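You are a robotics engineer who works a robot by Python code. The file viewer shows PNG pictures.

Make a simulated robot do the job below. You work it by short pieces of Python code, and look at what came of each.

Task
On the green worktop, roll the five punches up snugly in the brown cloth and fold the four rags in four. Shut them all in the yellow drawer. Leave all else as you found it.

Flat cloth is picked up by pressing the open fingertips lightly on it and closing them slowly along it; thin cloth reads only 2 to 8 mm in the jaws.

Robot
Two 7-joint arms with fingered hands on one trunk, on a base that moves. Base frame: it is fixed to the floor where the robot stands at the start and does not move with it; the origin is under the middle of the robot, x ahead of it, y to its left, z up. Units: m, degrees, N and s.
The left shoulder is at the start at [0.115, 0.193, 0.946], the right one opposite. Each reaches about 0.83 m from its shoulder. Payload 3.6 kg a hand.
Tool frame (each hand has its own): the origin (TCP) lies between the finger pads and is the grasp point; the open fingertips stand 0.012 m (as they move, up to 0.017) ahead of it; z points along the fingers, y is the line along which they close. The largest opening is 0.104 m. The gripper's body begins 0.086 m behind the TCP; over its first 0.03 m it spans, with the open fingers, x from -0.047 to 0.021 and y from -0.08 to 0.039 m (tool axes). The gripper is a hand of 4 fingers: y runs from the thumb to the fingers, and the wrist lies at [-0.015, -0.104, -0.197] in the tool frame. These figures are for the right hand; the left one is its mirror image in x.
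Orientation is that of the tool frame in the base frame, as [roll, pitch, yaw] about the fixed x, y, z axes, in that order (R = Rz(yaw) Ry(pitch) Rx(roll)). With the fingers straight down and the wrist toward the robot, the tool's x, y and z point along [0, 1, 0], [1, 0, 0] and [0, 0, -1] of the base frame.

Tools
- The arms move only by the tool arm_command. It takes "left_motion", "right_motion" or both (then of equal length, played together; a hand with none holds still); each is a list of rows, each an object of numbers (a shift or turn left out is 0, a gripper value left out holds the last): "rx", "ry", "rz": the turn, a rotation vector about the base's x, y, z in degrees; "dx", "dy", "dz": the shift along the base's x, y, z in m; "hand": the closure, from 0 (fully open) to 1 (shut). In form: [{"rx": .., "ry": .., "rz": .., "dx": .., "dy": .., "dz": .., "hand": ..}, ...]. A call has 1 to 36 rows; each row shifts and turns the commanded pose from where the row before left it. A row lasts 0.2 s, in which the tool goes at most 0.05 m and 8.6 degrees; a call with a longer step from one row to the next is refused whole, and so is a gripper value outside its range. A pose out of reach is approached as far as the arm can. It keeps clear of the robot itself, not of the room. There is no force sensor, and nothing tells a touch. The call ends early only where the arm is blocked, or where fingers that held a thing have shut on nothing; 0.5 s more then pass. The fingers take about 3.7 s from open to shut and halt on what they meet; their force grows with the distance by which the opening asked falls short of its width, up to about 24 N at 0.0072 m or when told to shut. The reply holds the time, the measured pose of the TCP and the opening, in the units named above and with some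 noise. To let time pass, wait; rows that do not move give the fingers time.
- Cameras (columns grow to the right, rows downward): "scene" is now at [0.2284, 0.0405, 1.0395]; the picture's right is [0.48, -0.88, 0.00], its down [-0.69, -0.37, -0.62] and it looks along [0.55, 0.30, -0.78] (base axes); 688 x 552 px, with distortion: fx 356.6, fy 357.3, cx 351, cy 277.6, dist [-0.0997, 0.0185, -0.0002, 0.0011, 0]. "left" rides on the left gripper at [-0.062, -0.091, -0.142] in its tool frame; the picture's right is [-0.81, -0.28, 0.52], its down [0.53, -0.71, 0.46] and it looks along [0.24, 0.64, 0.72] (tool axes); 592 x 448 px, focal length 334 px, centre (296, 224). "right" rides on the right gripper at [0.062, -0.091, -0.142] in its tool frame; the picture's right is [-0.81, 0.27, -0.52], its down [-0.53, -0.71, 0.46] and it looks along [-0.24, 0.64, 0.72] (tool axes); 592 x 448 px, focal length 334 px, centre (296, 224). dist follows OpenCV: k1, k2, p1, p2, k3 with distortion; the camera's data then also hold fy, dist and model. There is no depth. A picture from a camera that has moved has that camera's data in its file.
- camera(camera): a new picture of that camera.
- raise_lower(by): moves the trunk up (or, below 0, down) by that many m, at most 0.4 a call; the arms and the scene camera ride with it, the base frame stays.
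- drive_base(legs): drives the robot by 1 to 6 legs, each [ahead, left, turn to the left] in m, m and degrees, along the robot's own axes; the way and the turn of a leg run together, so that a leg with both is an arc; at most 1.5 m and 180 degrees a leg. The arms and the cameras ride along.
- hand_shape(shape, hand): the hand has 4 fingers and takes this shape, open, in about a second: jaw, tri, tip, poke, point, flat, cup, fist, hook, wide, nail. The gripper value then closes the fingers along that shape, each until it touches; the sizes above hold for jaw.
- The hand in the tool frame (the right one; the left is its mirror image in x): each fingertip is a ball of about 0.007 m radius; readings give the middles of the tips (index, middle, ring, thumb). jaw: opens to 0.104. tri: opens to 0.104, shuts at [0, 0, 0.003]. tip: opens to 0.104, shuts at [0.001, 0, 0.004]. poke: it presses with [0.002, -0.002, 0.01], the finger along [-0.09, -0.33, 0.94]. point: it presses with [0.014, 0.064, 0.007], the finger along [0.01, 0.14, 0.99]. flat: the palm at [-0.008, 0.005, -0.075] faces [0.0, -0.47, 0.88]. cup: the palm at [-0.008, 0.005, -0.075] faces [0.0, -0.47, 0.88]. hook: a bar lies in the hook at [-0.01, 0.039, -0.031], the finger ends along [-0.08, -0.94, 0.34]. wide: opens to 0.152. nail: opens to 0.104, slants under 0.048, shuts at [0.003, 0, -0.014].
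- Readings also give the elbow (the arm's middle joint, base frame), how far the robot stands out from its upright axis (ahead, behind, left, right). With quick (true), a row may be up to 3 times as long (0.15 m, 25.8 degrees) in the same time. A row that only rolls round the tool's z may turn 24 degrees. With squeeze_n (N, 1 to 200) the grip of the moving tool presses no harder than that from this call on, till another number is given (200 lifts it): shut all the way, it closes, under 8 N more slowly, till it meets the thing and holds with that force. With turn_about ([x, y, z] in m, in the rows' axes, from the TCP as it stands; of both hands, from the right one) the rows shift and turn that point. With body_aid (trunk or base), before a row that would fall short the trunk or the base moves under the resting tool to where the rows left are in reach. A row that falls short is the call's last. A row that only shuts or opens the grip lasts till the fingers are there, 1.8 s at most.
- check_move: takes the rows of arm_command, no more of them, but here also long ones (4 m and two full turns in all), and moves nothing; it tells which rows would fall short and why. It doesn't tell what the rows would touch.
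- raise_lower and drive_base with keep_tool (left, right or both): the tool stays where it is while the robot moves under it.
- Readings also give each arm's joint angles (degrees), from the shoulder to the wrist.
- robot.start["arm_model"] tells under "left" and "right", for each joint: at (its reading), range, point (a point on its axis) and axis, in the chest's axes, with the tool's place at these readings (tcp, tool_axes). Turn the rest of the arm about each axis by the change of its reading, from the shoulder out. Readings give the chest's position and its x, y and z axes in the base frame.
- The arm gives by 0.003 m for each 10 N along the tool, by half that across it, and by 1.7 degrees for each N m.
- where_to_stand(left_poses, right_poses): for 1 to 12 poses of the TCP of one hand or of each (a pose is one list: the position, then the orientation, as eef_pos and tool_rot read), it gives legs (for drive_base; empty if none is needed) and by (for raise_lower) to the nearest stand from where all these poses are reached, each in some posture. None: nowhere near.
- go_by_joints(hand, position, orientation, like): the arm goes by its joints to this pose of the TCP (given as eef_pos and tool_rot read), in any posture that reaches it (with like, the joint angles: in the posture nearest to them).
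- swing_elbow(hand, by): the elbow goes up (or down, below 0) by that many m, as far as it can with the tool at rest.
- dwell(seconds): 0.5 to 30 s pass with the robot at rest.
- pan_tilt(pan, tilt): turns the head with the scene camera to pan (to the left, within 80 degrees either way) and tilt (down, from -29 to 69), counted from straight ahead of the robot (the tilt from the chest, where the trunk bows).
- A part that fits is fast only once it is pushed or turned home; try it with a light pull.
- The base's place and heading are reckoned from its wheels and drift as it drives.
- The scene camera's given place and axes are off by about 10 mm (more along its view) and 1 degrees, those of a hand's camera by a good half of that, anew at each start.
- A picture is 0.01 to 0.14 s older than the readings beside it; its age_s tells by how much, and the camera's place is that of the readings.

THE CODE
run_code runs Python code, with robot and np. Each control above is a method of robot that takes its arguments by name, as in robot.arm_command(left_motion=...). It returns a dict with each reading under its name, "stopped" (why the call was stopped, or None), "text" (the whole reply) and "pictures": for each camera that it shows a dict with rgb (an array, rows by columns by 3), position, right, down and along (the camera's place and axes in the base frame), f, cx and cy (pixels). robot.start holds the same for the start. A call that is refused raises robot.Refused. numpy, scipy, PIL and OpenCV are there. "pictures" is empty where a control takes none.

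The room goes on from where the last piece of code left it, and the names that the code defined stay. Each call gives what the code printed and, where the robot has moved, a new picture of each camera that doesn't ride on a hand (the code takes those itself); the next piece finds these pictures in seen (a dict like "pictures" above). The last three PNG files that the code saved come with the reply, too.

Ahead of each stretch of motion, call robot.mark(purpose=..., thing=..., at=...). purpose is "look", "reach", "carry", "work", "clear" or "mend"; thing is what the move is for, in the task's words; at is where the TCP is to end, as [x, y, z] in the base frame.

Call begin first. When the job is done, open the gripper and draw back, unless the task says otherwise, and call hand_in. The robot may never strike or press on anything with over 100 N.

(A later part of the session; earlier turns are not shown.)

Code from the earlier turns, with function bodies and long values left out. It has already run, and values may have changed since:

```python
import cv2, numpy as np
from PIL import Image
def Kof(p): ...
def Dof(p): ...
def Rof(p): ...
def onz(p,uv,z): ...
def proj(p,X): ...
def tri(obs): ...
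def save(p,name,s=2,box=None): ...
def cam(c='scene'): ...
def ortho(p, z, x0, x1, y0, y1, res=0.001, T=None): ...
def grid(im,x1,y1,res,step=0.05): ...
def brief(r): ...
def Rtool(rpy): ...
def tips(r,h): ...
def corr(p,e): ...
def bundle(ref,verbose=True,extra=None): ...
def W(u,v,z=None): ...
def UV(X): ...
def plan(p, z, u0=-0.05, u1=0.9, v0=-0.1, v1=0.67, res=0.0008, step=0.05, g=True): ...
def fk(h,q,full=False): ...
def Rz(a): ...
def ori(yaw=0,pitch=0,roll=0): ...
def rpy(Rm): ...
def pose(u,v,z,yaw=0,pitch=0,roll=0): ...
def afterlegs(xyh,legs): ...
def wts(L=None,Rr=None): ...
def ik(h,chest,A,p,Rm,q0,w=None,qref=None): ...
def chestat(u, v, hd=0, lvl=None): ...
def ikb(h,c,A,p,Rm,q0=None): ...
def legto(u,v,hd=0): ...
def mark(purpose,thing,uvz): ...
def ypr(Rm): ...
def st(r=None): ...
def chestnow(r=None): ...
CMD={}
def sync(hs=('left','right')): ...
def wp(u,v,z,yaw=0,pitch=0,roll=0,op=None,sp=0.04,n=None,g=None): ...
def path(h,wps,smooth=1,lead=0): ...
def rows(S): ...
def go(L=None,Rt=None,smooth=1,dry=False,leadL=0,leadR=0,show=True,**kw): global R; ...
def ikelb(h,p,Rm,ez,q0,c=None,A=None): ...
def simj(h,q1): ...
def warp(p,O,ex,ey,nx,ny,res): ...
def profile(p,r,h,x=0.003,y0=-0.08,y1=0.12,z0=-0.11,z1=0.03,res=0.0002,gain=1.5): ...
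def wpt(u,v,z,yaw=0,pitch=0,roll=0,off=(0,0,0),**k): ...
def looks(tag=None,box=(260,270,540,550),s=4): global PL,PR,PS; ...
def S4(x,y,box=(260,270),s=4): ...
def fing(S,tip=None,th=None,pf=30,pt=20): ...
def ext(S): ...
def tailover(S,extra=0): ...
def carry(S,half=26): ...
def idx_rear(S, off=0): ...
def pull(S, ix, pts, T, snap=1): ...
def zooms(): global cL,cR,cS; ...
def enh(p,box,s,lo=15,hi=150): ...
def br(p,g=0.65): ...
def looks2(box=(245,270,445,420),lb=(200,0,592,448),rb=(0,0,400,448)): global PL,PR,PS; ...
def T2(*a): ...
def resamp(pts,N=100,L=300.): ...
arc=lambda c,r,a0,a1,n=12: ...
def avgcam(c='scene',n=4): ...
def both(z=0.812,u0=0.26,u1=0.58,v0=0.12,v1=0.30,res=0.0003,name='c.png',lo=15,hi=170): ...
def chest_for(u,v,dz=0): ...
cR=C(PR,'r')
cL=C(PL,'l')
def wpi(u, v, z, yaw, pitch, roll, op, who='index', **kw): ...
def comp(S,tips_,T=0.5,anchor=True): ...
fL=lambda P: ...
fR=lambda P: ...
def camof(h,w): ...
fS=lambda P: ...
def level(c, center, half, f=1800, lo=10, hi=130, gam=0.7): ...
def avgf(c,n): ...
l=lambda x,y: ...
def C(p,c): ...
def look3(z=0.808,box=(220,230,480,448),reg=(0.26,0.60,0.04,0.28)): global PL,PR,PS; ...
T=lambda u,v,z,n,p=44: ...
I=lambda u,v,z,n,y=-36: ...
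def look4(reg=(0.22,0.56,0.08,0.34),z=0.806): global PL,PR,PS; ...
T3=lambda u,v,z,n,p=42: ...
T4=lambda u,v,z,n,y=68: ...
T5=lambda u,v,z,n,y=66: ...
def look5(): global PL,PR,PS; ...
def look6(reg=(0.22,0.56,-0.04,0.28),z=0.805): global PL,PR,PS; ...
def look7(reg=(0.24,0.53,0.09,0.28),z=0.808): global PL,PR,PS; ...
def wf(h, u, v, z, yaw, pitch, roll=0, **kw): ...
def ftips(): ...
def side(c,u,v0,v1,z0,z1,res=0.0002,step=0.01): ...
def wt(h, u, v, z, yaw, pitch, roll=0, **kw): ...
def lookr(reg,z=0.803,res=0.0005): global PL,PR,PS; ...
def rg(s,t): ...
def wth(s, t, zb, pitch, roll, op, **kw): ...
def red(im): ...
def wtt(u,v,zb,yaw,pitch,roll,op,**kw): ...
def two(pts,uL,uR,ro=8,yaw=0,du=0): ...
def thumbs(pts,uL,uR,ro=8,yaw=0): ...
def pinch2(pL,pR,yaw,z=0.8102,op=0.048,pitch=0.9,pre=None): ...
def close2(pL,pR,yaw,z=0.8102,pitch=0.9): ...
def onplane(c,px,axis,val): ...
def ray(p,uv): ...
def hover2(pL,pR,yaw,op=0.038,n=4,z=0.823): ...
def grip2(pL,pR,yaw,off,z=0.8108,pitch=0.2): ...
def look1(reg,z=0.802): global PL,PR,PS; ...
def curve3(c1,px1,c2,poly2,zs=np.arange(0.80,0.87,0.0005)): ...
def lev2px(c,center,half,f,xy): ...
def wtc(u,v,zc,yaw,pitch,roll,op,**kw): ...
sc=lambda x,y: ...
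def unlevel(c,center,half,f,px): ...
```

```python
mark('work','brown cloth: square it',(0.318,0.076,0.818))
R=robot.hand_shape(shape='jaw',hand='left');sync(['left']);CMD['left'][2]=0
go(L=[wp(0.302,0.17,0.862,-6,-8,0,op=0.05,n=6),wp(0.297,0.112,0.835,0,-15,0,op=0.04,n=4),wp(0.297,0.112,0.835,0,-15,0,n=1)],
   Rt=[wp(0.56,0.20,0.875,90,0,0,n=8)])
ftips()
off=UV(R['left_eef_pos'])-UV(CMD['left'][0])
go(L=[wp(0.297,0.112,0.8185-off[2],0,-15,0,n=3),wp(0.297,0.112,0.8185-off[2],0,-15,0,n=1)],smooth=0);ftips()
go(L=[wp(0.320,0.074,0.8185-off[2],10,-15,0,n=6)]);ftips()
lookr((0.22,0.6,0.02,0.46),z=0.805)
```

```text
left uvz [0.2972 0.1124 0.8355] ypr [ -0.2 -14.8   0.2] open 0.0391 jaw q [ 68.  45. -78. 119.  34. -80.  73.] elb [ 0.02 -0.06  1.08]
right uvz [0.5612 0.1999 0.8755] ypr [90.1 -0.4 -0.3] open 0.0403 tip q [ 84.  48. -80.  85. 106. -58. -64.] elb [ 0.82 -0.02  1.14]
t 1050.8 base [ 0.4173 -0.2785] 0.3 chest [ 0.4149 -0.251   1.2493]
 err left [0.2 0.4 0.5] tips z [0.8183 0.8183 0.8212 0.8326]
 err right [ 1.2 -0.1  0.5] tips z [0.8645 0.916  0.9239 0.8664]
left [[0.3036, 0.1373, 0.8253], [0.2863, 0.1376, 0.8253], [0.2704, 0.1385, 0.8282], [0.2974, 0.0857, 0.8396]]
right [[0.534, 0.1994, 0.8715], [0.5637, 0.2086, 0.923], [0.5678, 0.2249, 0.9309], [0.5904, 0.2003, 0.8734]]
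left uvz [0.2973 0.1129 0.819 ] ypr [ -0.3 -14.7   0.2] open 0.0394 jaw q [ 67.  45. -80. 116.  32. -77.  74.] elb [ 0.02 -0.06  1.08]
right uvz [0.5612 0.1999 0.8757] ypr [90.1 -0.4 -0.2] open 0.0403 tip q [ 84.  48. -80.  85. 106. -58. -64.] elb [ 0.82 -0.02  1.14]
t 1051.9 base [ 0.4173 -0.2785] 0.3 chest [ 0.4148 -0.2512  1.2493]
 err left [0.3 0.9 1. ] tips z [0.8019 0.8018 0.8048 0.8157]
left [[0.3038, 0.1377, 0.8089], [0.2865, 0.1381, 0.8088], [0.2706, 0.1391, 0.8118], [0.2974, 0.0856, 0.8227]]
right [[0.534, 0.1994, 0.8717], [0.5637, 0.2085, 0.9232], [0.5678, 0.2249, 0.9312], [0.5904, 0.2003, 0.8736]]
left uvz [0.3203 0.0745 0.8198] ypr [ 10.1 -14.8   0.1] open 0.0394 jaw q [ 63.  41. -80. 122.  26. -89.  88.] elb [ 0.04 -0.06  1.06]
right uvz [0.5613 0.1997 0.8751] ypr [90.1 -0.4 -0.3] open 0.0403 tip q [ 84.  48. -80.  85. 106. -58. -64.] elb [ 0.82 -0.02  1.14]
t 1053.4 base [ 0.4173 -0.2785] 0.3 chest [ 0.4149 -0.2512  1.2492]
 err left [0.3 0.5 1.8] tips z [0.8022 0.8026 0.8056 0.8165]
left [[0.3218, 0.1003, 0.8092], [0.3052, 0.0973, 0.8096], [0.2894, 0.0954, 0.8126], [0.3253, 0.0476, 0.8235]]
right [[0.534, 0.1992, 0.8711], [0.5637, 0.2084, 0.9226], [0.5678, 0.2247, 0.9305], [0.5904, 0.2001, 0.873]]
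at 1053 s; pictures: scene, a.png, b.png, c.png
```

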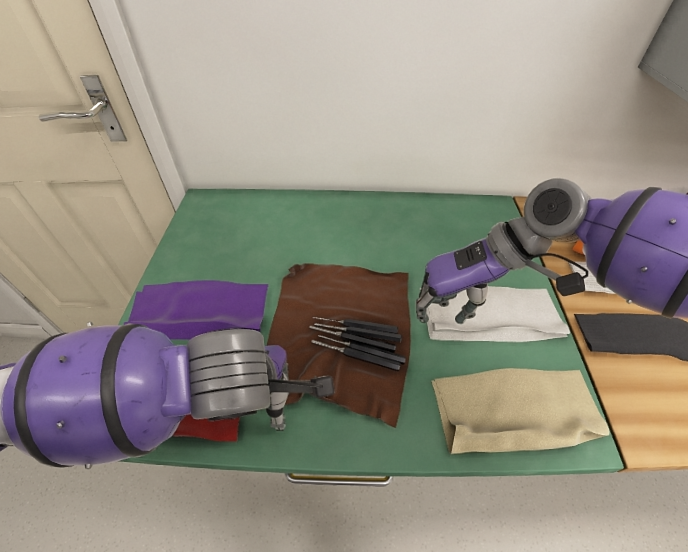

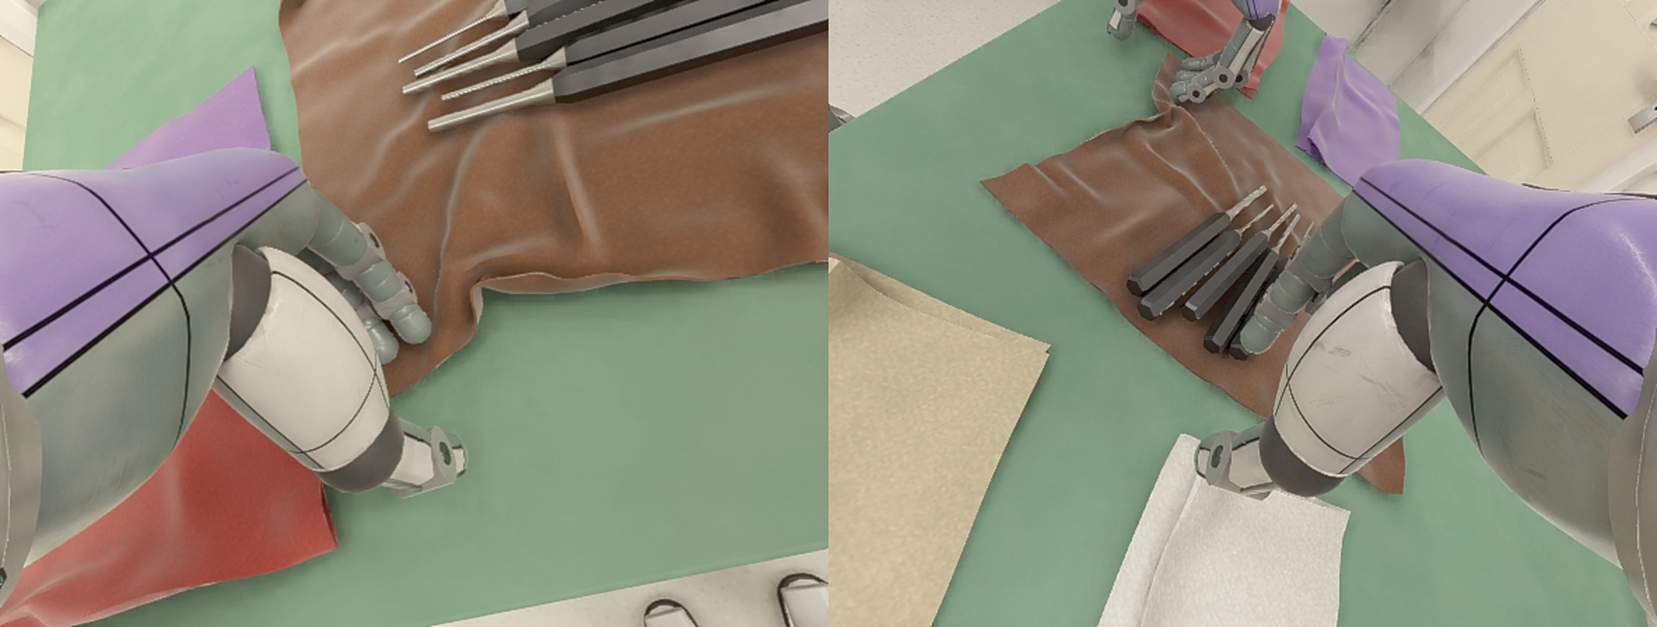

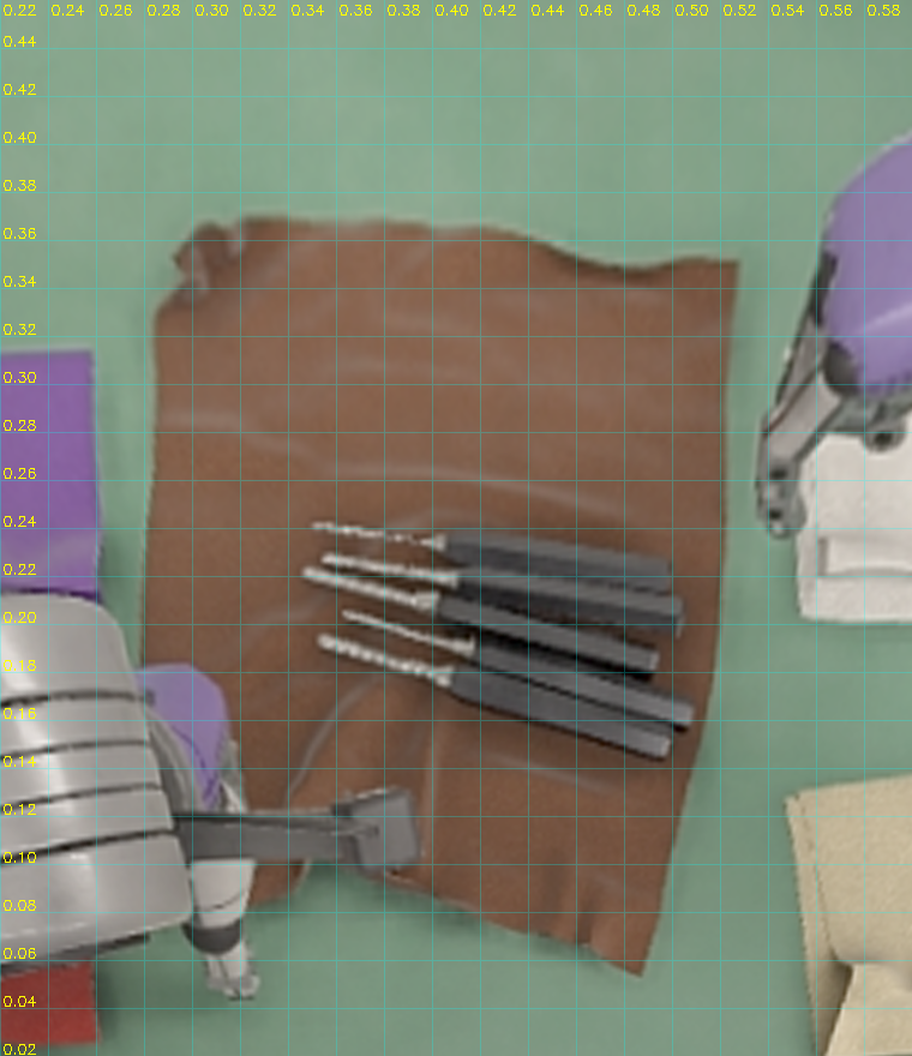

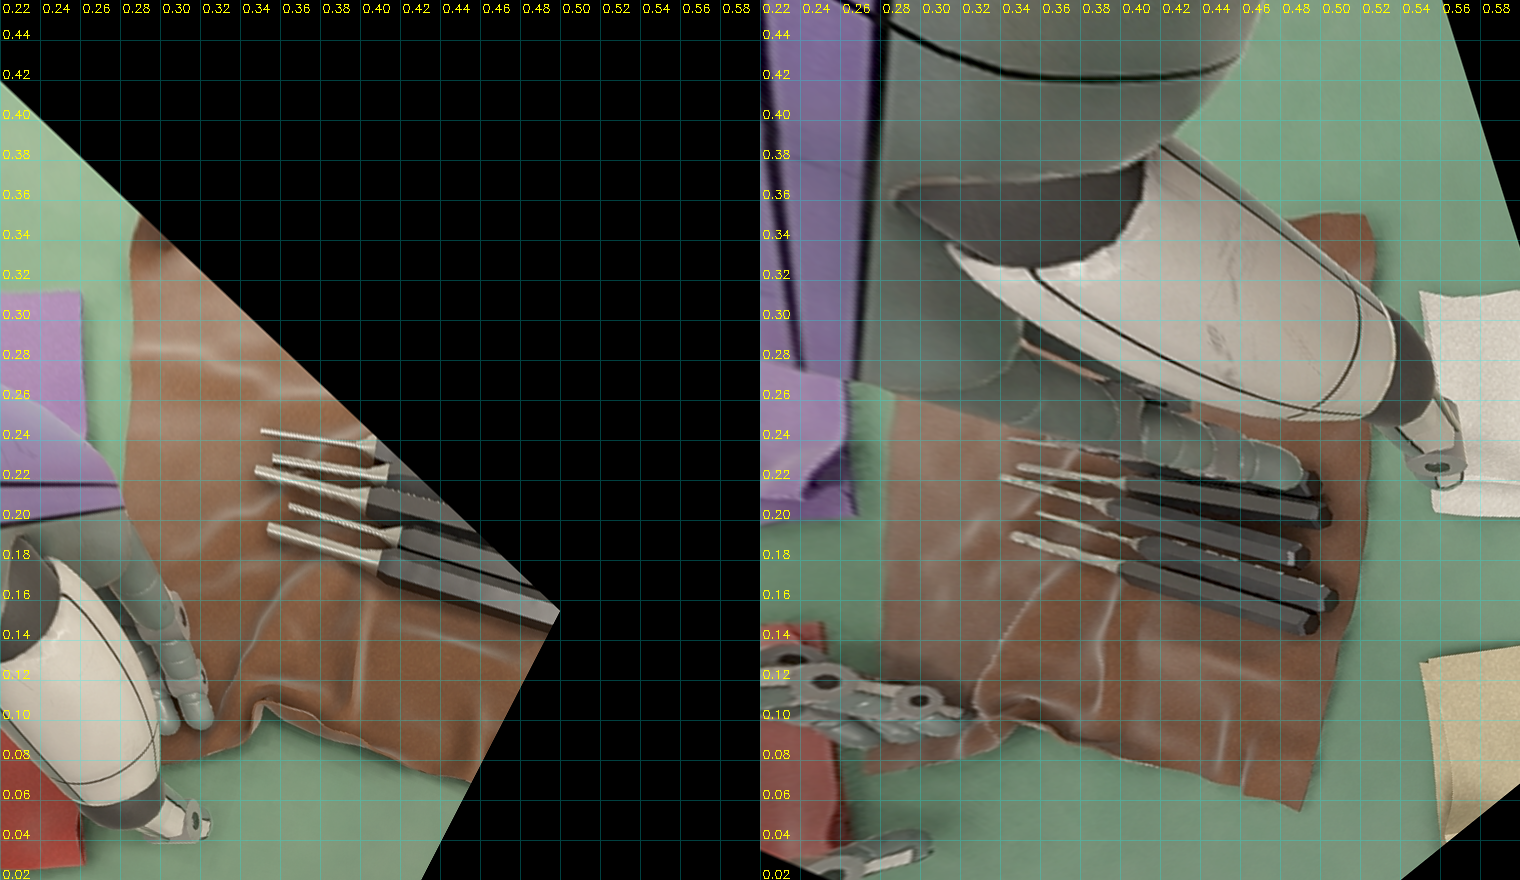

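```python
mark('reach','three rear punches',(0.449,0.214,0.845))
go(L=[wp(0.323,0.078,0.84,10,-14,0,n=2),wp(0.41,0.16,0.866,-6,-4,0,op=0.05,n=4),wp(0.449,0.214,0.85,-13,0,0,op=0.048,n=4),wp(0.449,0.214,0.85,-13,0,0,n=1)],
   Rt=[wp(0.60,0.17,0.89,135,0,0,n=8)])
ftips()
lookr((0.32,0.54,0.12,0.28),z=0.8085,res=0.00027)
```

```text
left uvz [0.4493 0.2137 0.85  ] ypr [-12.9   0.1   0.2] open 0.0481 jaw q [ 75.  20. -83.  97.  23. -72.  68.] elb [0.14 0.02 1.07]
right uvz [0.6014 0.1696 0.8903] ypr [135.   -0.1  -0.1] open 0.0403 tip q [  88.   42.  -81.   75.  111.  -88. -106.] elb [0.79 0.   1.15]
t 1056.0 base [ 0.4173 -0.2785] 0.3 chest [ 0.4147 -0.2511  1.2493]
 err left [ 0.3 -0.3  0. ] tips z [0.8397 0.8389 0.8422 0.8404]
 err right [ 1.4 -0.4  0.3] tips z [0.8795 0.9308 0.9388 0.8811]
left [[0.4622, 0.2437, 0.8467], [0.4455, 0.2467, 0.8459], [0.4302, 0.2502, 0.8492], [0.4423, 0.1814, 0.8474]]
right [[0.5825, 0.15, 0.8865], [0.5973, 0.1775, 0.9378], [0.5888, 0.192, 0.9458], [0.6218, 0.1904, 0.8881]]
at 1056 s; pictures: scene, a.png, b.png, c.png
```

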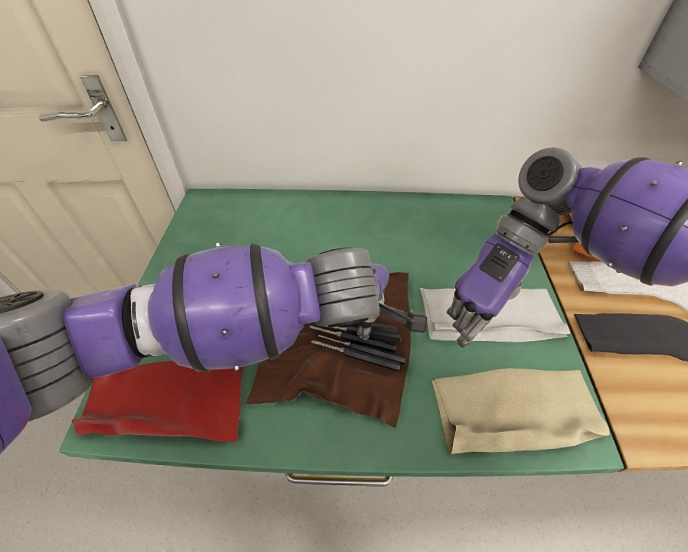

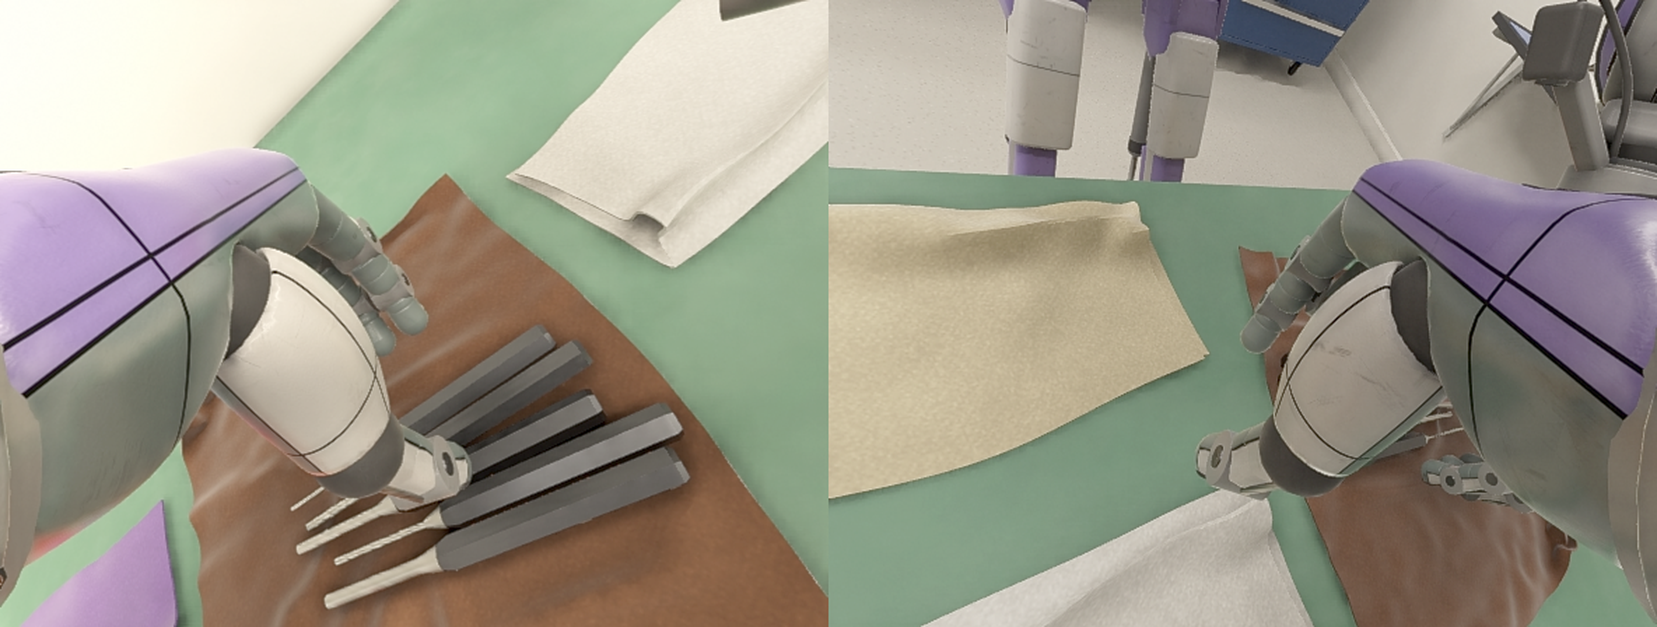

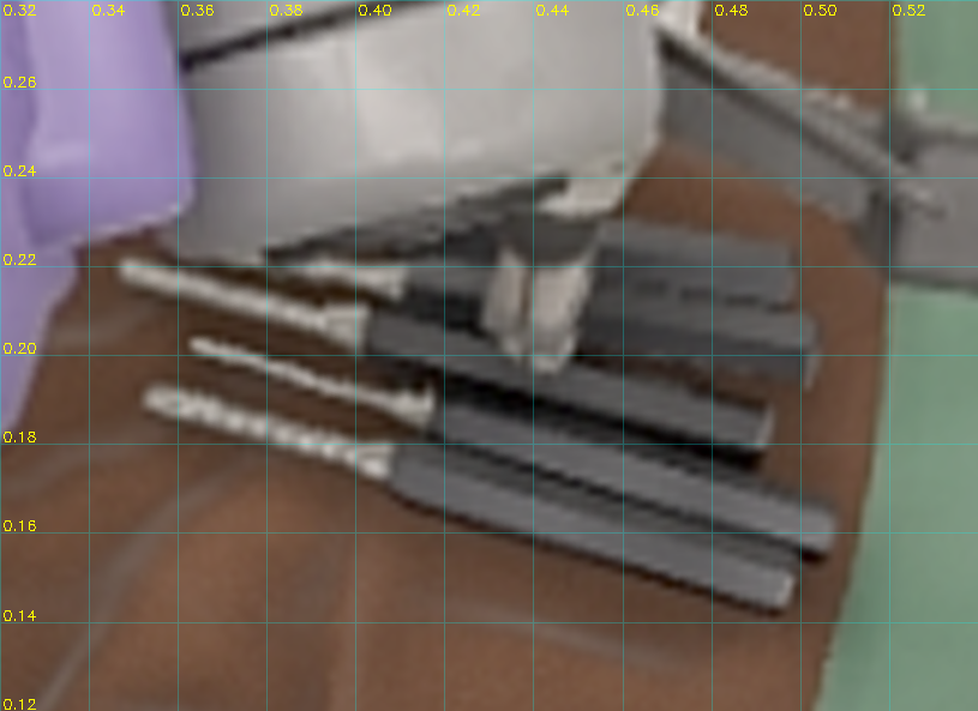

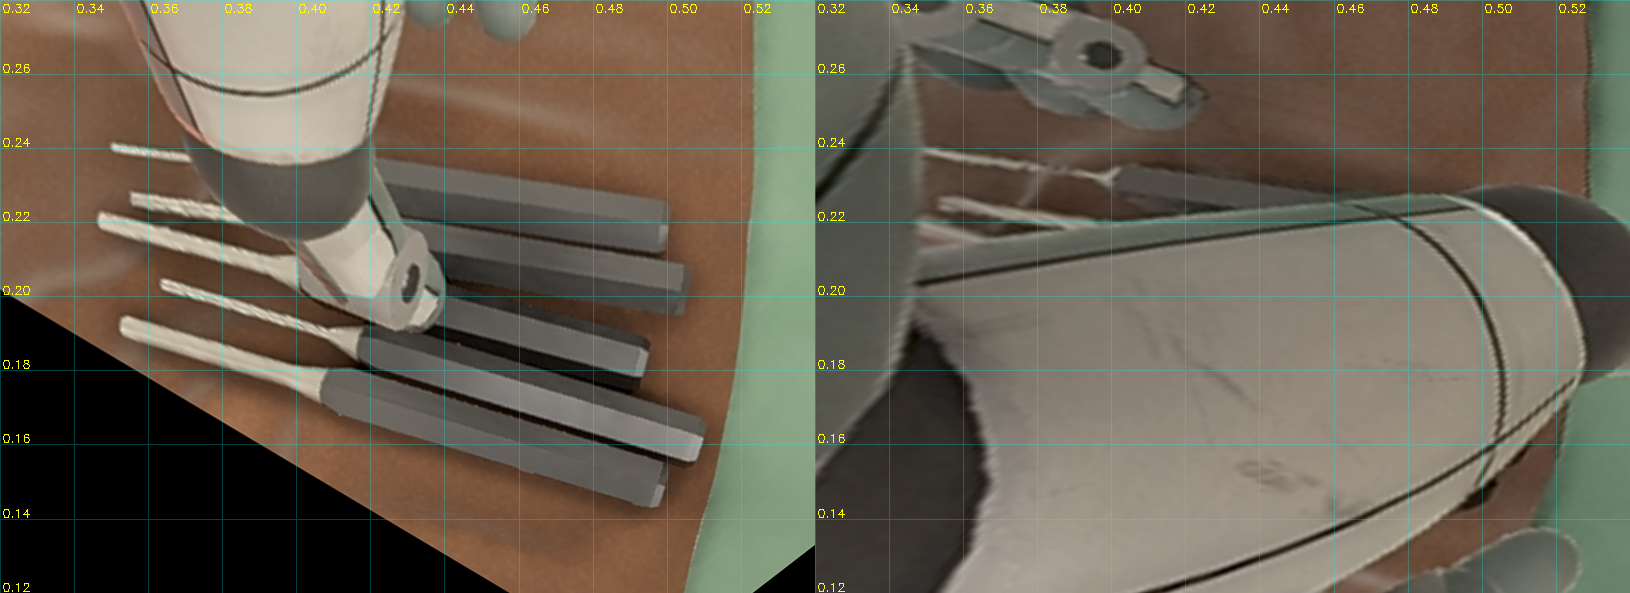

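```python
def wjt(u,v,zc,yaw,pitch,roll,op,**kw):
    # waypoint by the thumb tip centre, shape jaw
    w=wp(u,v,zc,yaw,pitch,roll,op=op,**kw);w['p']=w['p']-w['R']@np.array([0,-(op/2+0.009),0.0026]);return w
mark('work','three rear punches: push them toward the far hem',(0.45,0.278,0.815))
go(L=[wjt(0.447,0.1858,0.8225,-14,0,0,0.048,n=4),wjt(0.447,0.1865,0.8195,-14,0,0,0.048,n=1),wjt(0.449,0.197,0.8128,-13,0,0,0.048,n=4),wjt(0.450,0.207,0.8128,-11,0,0,0.048,n=2)],smooth=0,squeeze_n=5)
ftips()
lookr((0.32,0.54,0.12,0.30),z=0.8085,res=0.0003)
```

```text
left uvz [0.4566 0.239  0.816 ] ypr [-10.9   0.1   0.1] open 0.047 jaw q [ 74.  15. -82.  85.  21. -66.  67.] elb [0.16 0.01 1.06]
right uvz [0.6016 0.1697 0.8905] ypr [135.   -0.1  -0. ] open 0.0403 tip q [  88.   42.  -81.   75.  111.  -88. -106.] elb [0.79 0.   1.15]
t 1058.7 base [ 0.4173 -0.2785] 0.3 chest [ 0.4149 -0.2512  1.2492]
 err left [ 0.3 -0.4  0.6] tips z [0.8057 0.8049 0.8082 0.8062]
left [[0.4685, 0.2694, 0.8127], [0.4517, 0.2718, 0.8119], [0.4363, 0.2747, 0.8152], [0.4525, 0.2089, 0.8132]]
right [[0.5827, 0.15, 0.8867], [0.5976, 0.1775, 0.938], [0.5891, 0.192, 0.946], [0.622, 0.1904, 0.8883]]
at 1060 s; pictures: scene, a.png, b.png, c.png
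```

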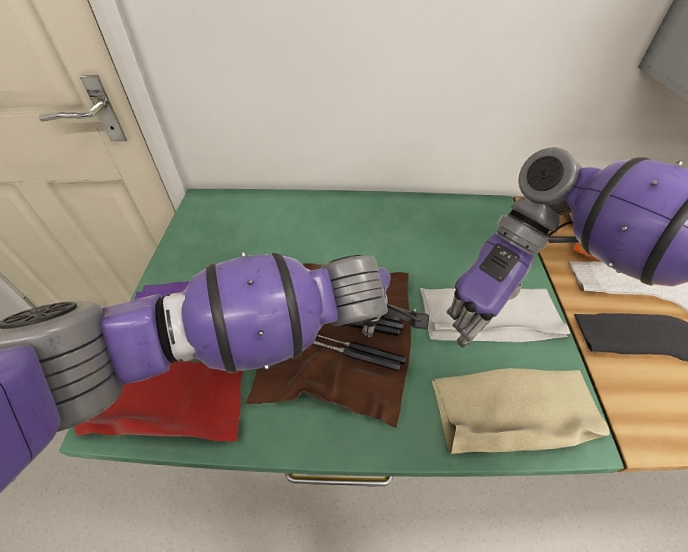

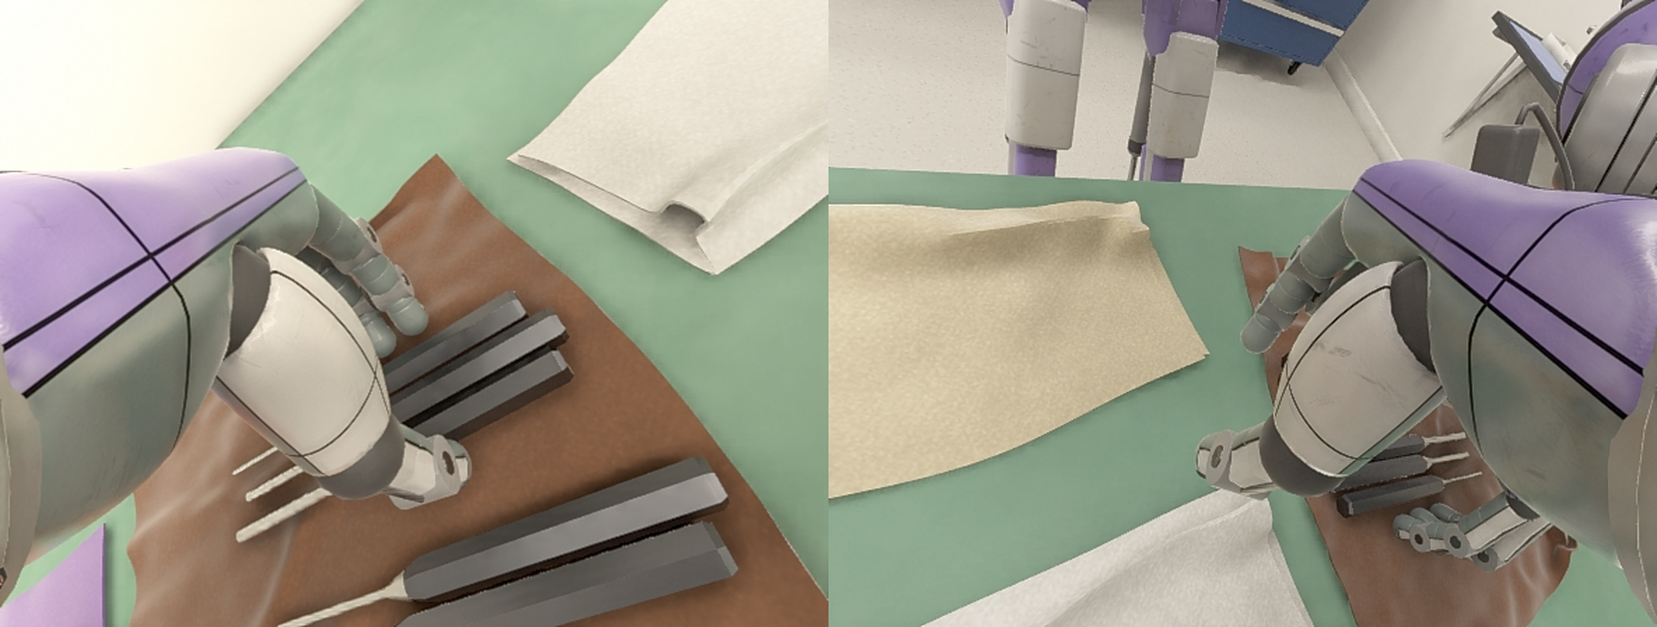

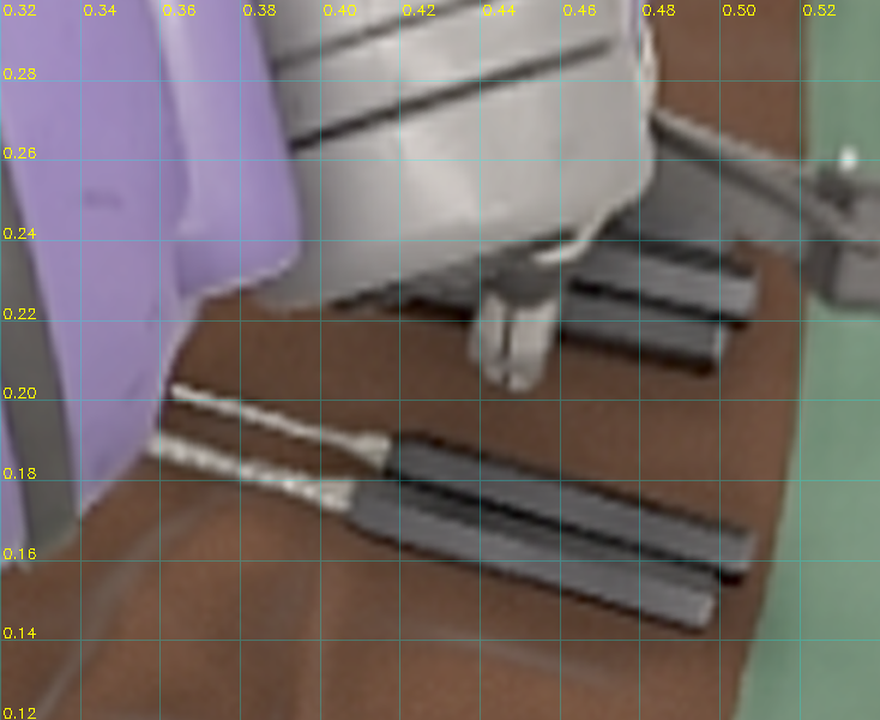

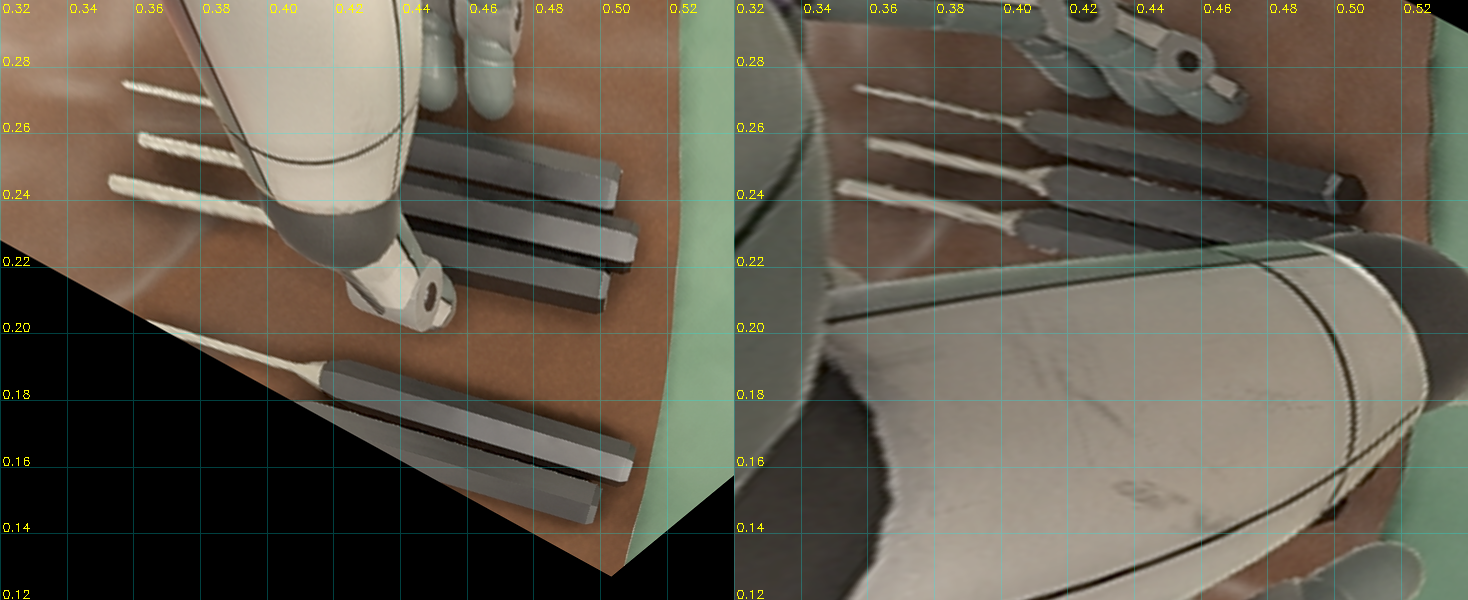

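```python
try: go(L=[wp(0.4563,0.2395,0.8145,-11,0,0,g=1,n=3)],smooth=0,squeeze_n=5)
except RuntimeError as e: print(e)
ftips()
mark('carry','three rear punches',(0.449,0.276,0.815))
go(L=[wp(0.455,0.246,0.8168,-10,0,0,n=2),wp(0.450,0.272,0.8168,-5,0,0,n=4),wp(0.449,0.276,0.8148,-5,0,0,n=2)])
ftips()
lookr((0.26,0.56,0.12,0.40),z=0.8085,res=0.0004)
```

```text
left uvz [0.4567 0.2392 0.8164] ypr [-11.    0.2   0.1] open 0.0354 jaw q [ 74.  15. -82.  85.  21. -66.  67.] elb [0.16 0.01 1.06]
right uvz [0.6015 0.1693 0.8905] ypr [135.   -0.1  -0.1] open 0.0403 tip q [  88.   42.  -81.   75.  111.  -88. -106.] elb [0.79 0.   1.15]
t 1071.3 base [ 0.4173 -0.2785] 0.3 chest [ 0.4149 -0.2513  1.2493]
 err left [ 0.4 -0.3  1.9] tips z [0.8047 0.8065 0.8095 0.806 ]
left [[0.4677, 0.2619, 0.8117], [0.4507, 0.2641, 0.8135], [0.4349, 0.2665, 0.8165], [0.4517, 0.2133, 0.813]]
right [[0.5826, 0.1496, 0.8867], [0.5974, 0.1772, 0.938], [0.5889, 0.1917, 0.946], [0.6219, 0.1901, 0.8883]]
left uvz [0.4494 0.2758 0.8176] ypr [-5.2 -0.1  0.1] open 0.0348 jaw q [ 76.  12. -81.  76.  22. -65.  68.] elb [0.18 0.02 1.07]
right uvz [0.6015 0.1693 0.8904] ypr [135.   -0.1  -0.1] open 0.0403 tip q [  88.   42.  -81.   75.  111.  -88. -106.] elb [0.79 0.   1.15]
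t 1074.1 base [ 0.4173 -0.2785] 0.3 chest [ 0.4148 -0.2512  1.249 ]
 err left [ 0.4 -0.2  2.8] tips z [0.8068 0.8077 0.8097 0.8073]
left [[0.4582, 0.2984, 0.8138], [0.441, 0.2993, 0.8147], [0.424, 0.2983, 0.8167], [0.447, 0.2495, 0.8143]]
right [[0.5826, 0.1496, 0.8866], [0.5974, 0.1772, 0.9379], [0.5889, 0.1917, 0.9459], [0.6219, 0.1901, 0.8882]]
at 1079 s; pictures: scene, a.png, b.png, c.png
```

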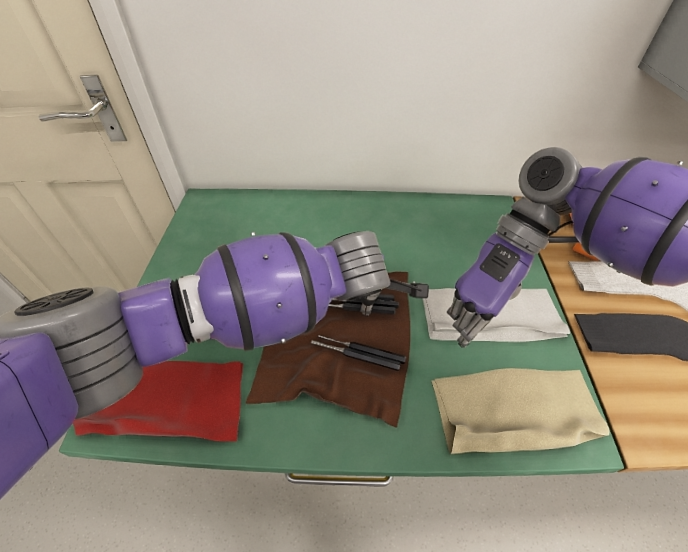

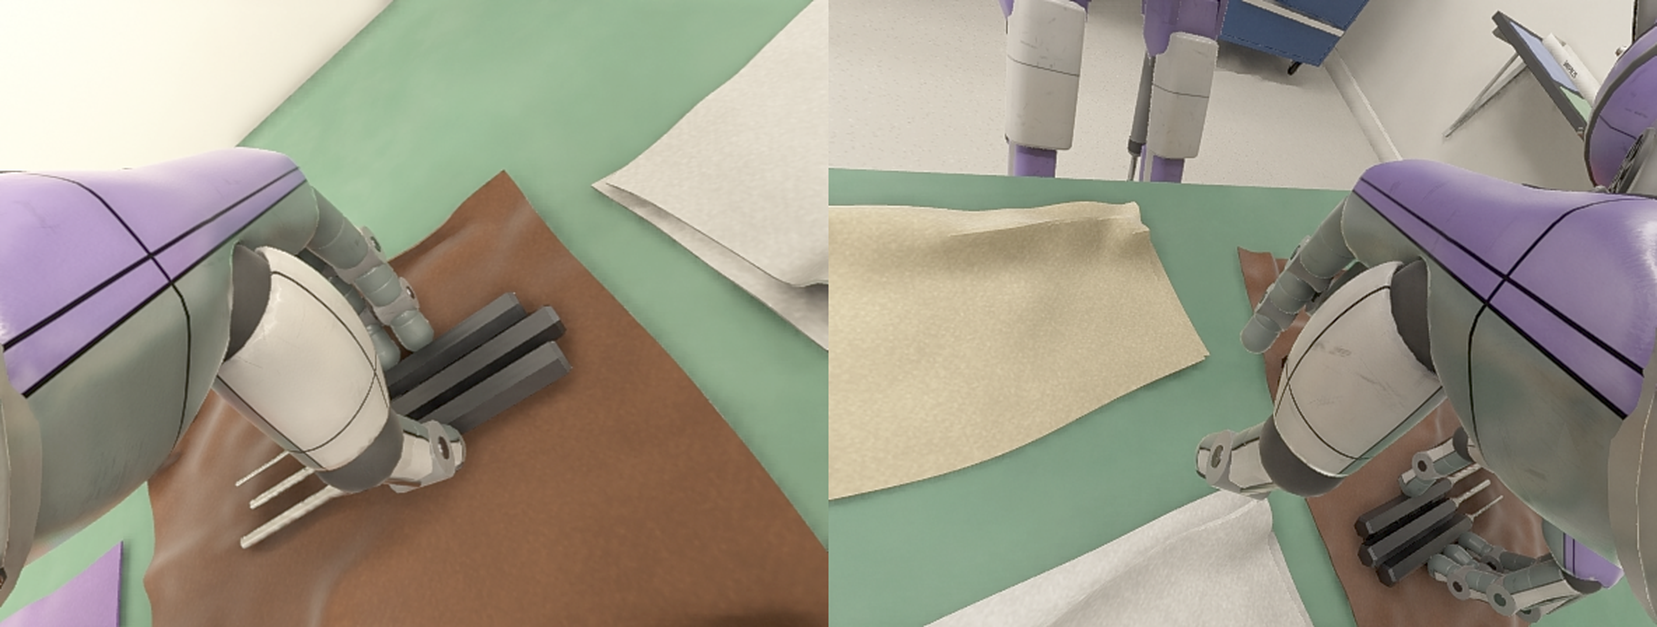

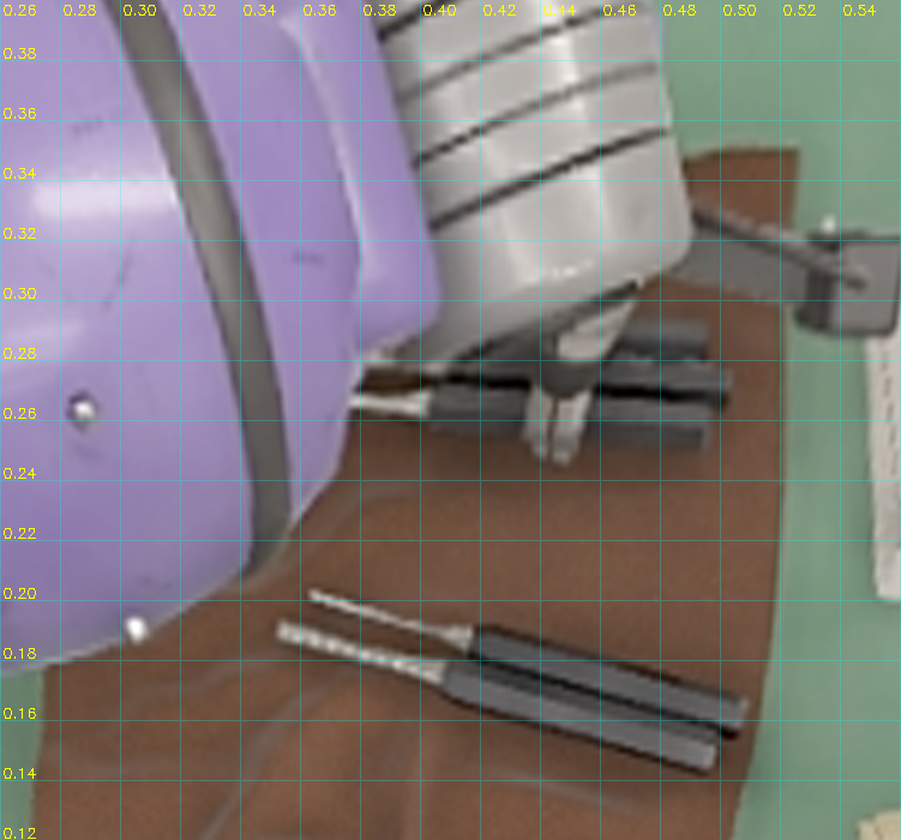

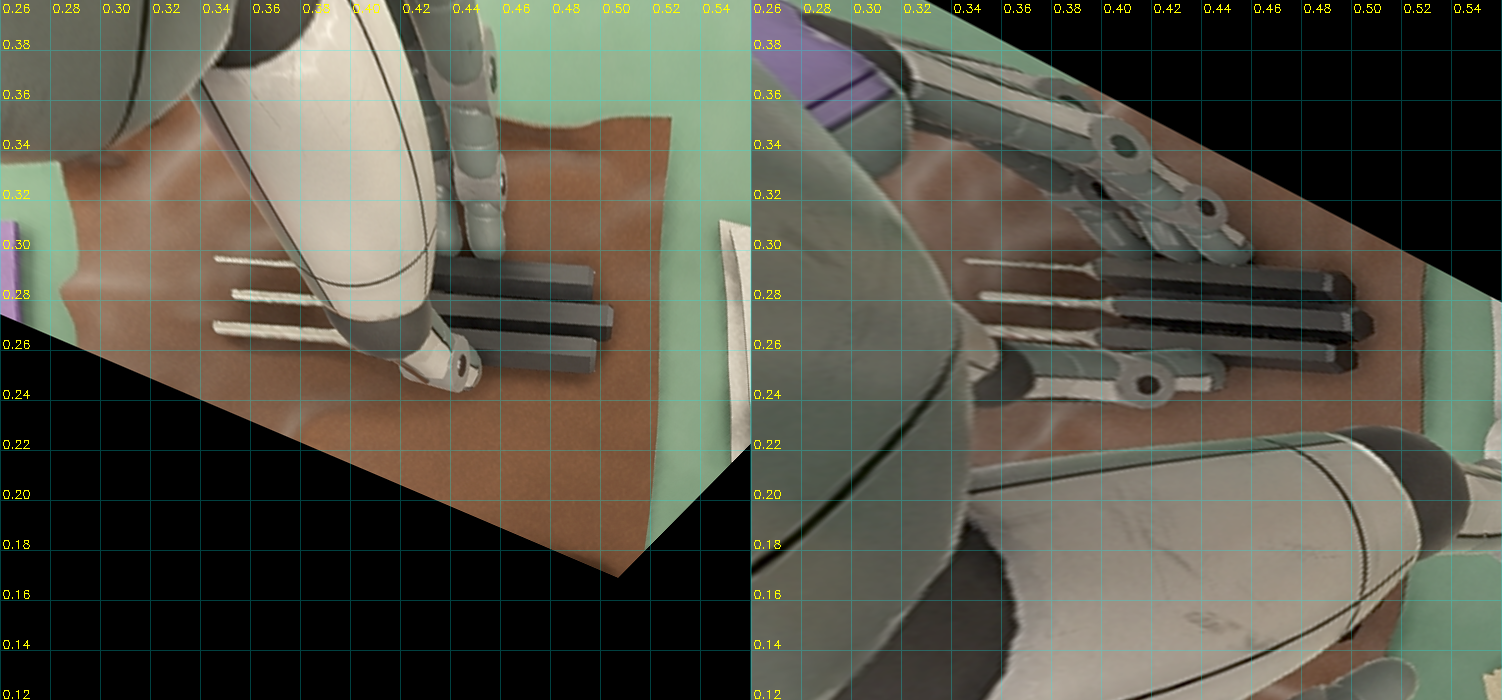

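```python
go(L=[wp(0.454,0.2755,0.8172,-5,0,0,n=2)],show=False)
mark('clear','three rear punches',(0.22,0.26,0.90))
go(L=[wp(0.454,0.2755,0.8172,-5,0,0,op=0.05,n=6)],smooth=0,show=False,squeeze_n=10)
go(L=[wp(0.454,0.2755,0.855,-5,0,0,n=3),wp(0.33,0.27,0.885,-20,0,4,n=4),wp(0.21,0.26,0.885,-40,0,8,n=4)])
R=robot.hand_shape(shape='tri',hand='right');sync(['right']);CMD['right'][2]=0
mark('reach','front punch',(0.445,0.162,0.845))
go(Rt=[wp(0.50,0.165,0.87,155,0,0,op=0.05,n=4),wp(0.4445,0.158,0.845,163.7,0,0,op=0.026,n=5),wp(0.4445,0.158,0.845,163.7,0,0,n=1)])
ftips()
lookr((0.26,0.56,0.10,0.38),z=0.809,res=0.0004)
```

```text
left uvz [0.2102 0.2598 0.8861] ypr [-40.1   0.3   8.1] open 0.0493 jaw q [ 80.  52. -75.  84.  90. -44. -16.] elb [-0.01 -0.05  1.14]
right uvz [0.6018 0.1694 0.8903] ypr [135.   -0.1  -0.1] open 0.0403 tip q [  88.   42.  -81.   75.  111.  -88. -106.] elb [0.79 0.   1.15]
t 1102.1 base [ 0.4173 -0.2785] 0.3 chest [ 0.4151 -0.2513  1.2498]
 err left [ 0.2 -0.2  1.1] tips z [0.8758 0.8741 0.8758 0.8771]
left uvz [0.2105 0.2599 0.8859] ypr [-40.1   0.2   8.1] open 0.0493 jaw q [ 80.  52. -75.  85.  90. -44. -15.] elb [-0.01 -0.05  1.14]
right uvz [0.4439 0.1577 0.8447] ypr [163.5  -0.1  -0.1] open 0.0249 tri q [  88.   13.  -88.   58.  105.  -93. -119.] elb [0.65 0.06 1.12]
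t 1106.2 base [ 0.4173 -0.2785] 0.3 chest [ 0.4149 -0.251   1.2492]
 err right [-0.6 -0.3 -0.3] tips z [0.8335 0.834  0.8932 0.8339]
left [[0.2365, 0.2805, 0.8825], [0.2228, 0.2905, 0.8808], [0.2112, 0.3023, 0.8825], [0.1894, 0.2341, 0.8839]]
right [[0.4457, 0.1364, 0.8405], [0.4298, 0.1413, 0.841], [0.4221, 0.1713, 0.9002], [0.4504, 0.1777, 0.8409]]
at 1106 s; pictures: scene, a.png, b.png, c.png
```

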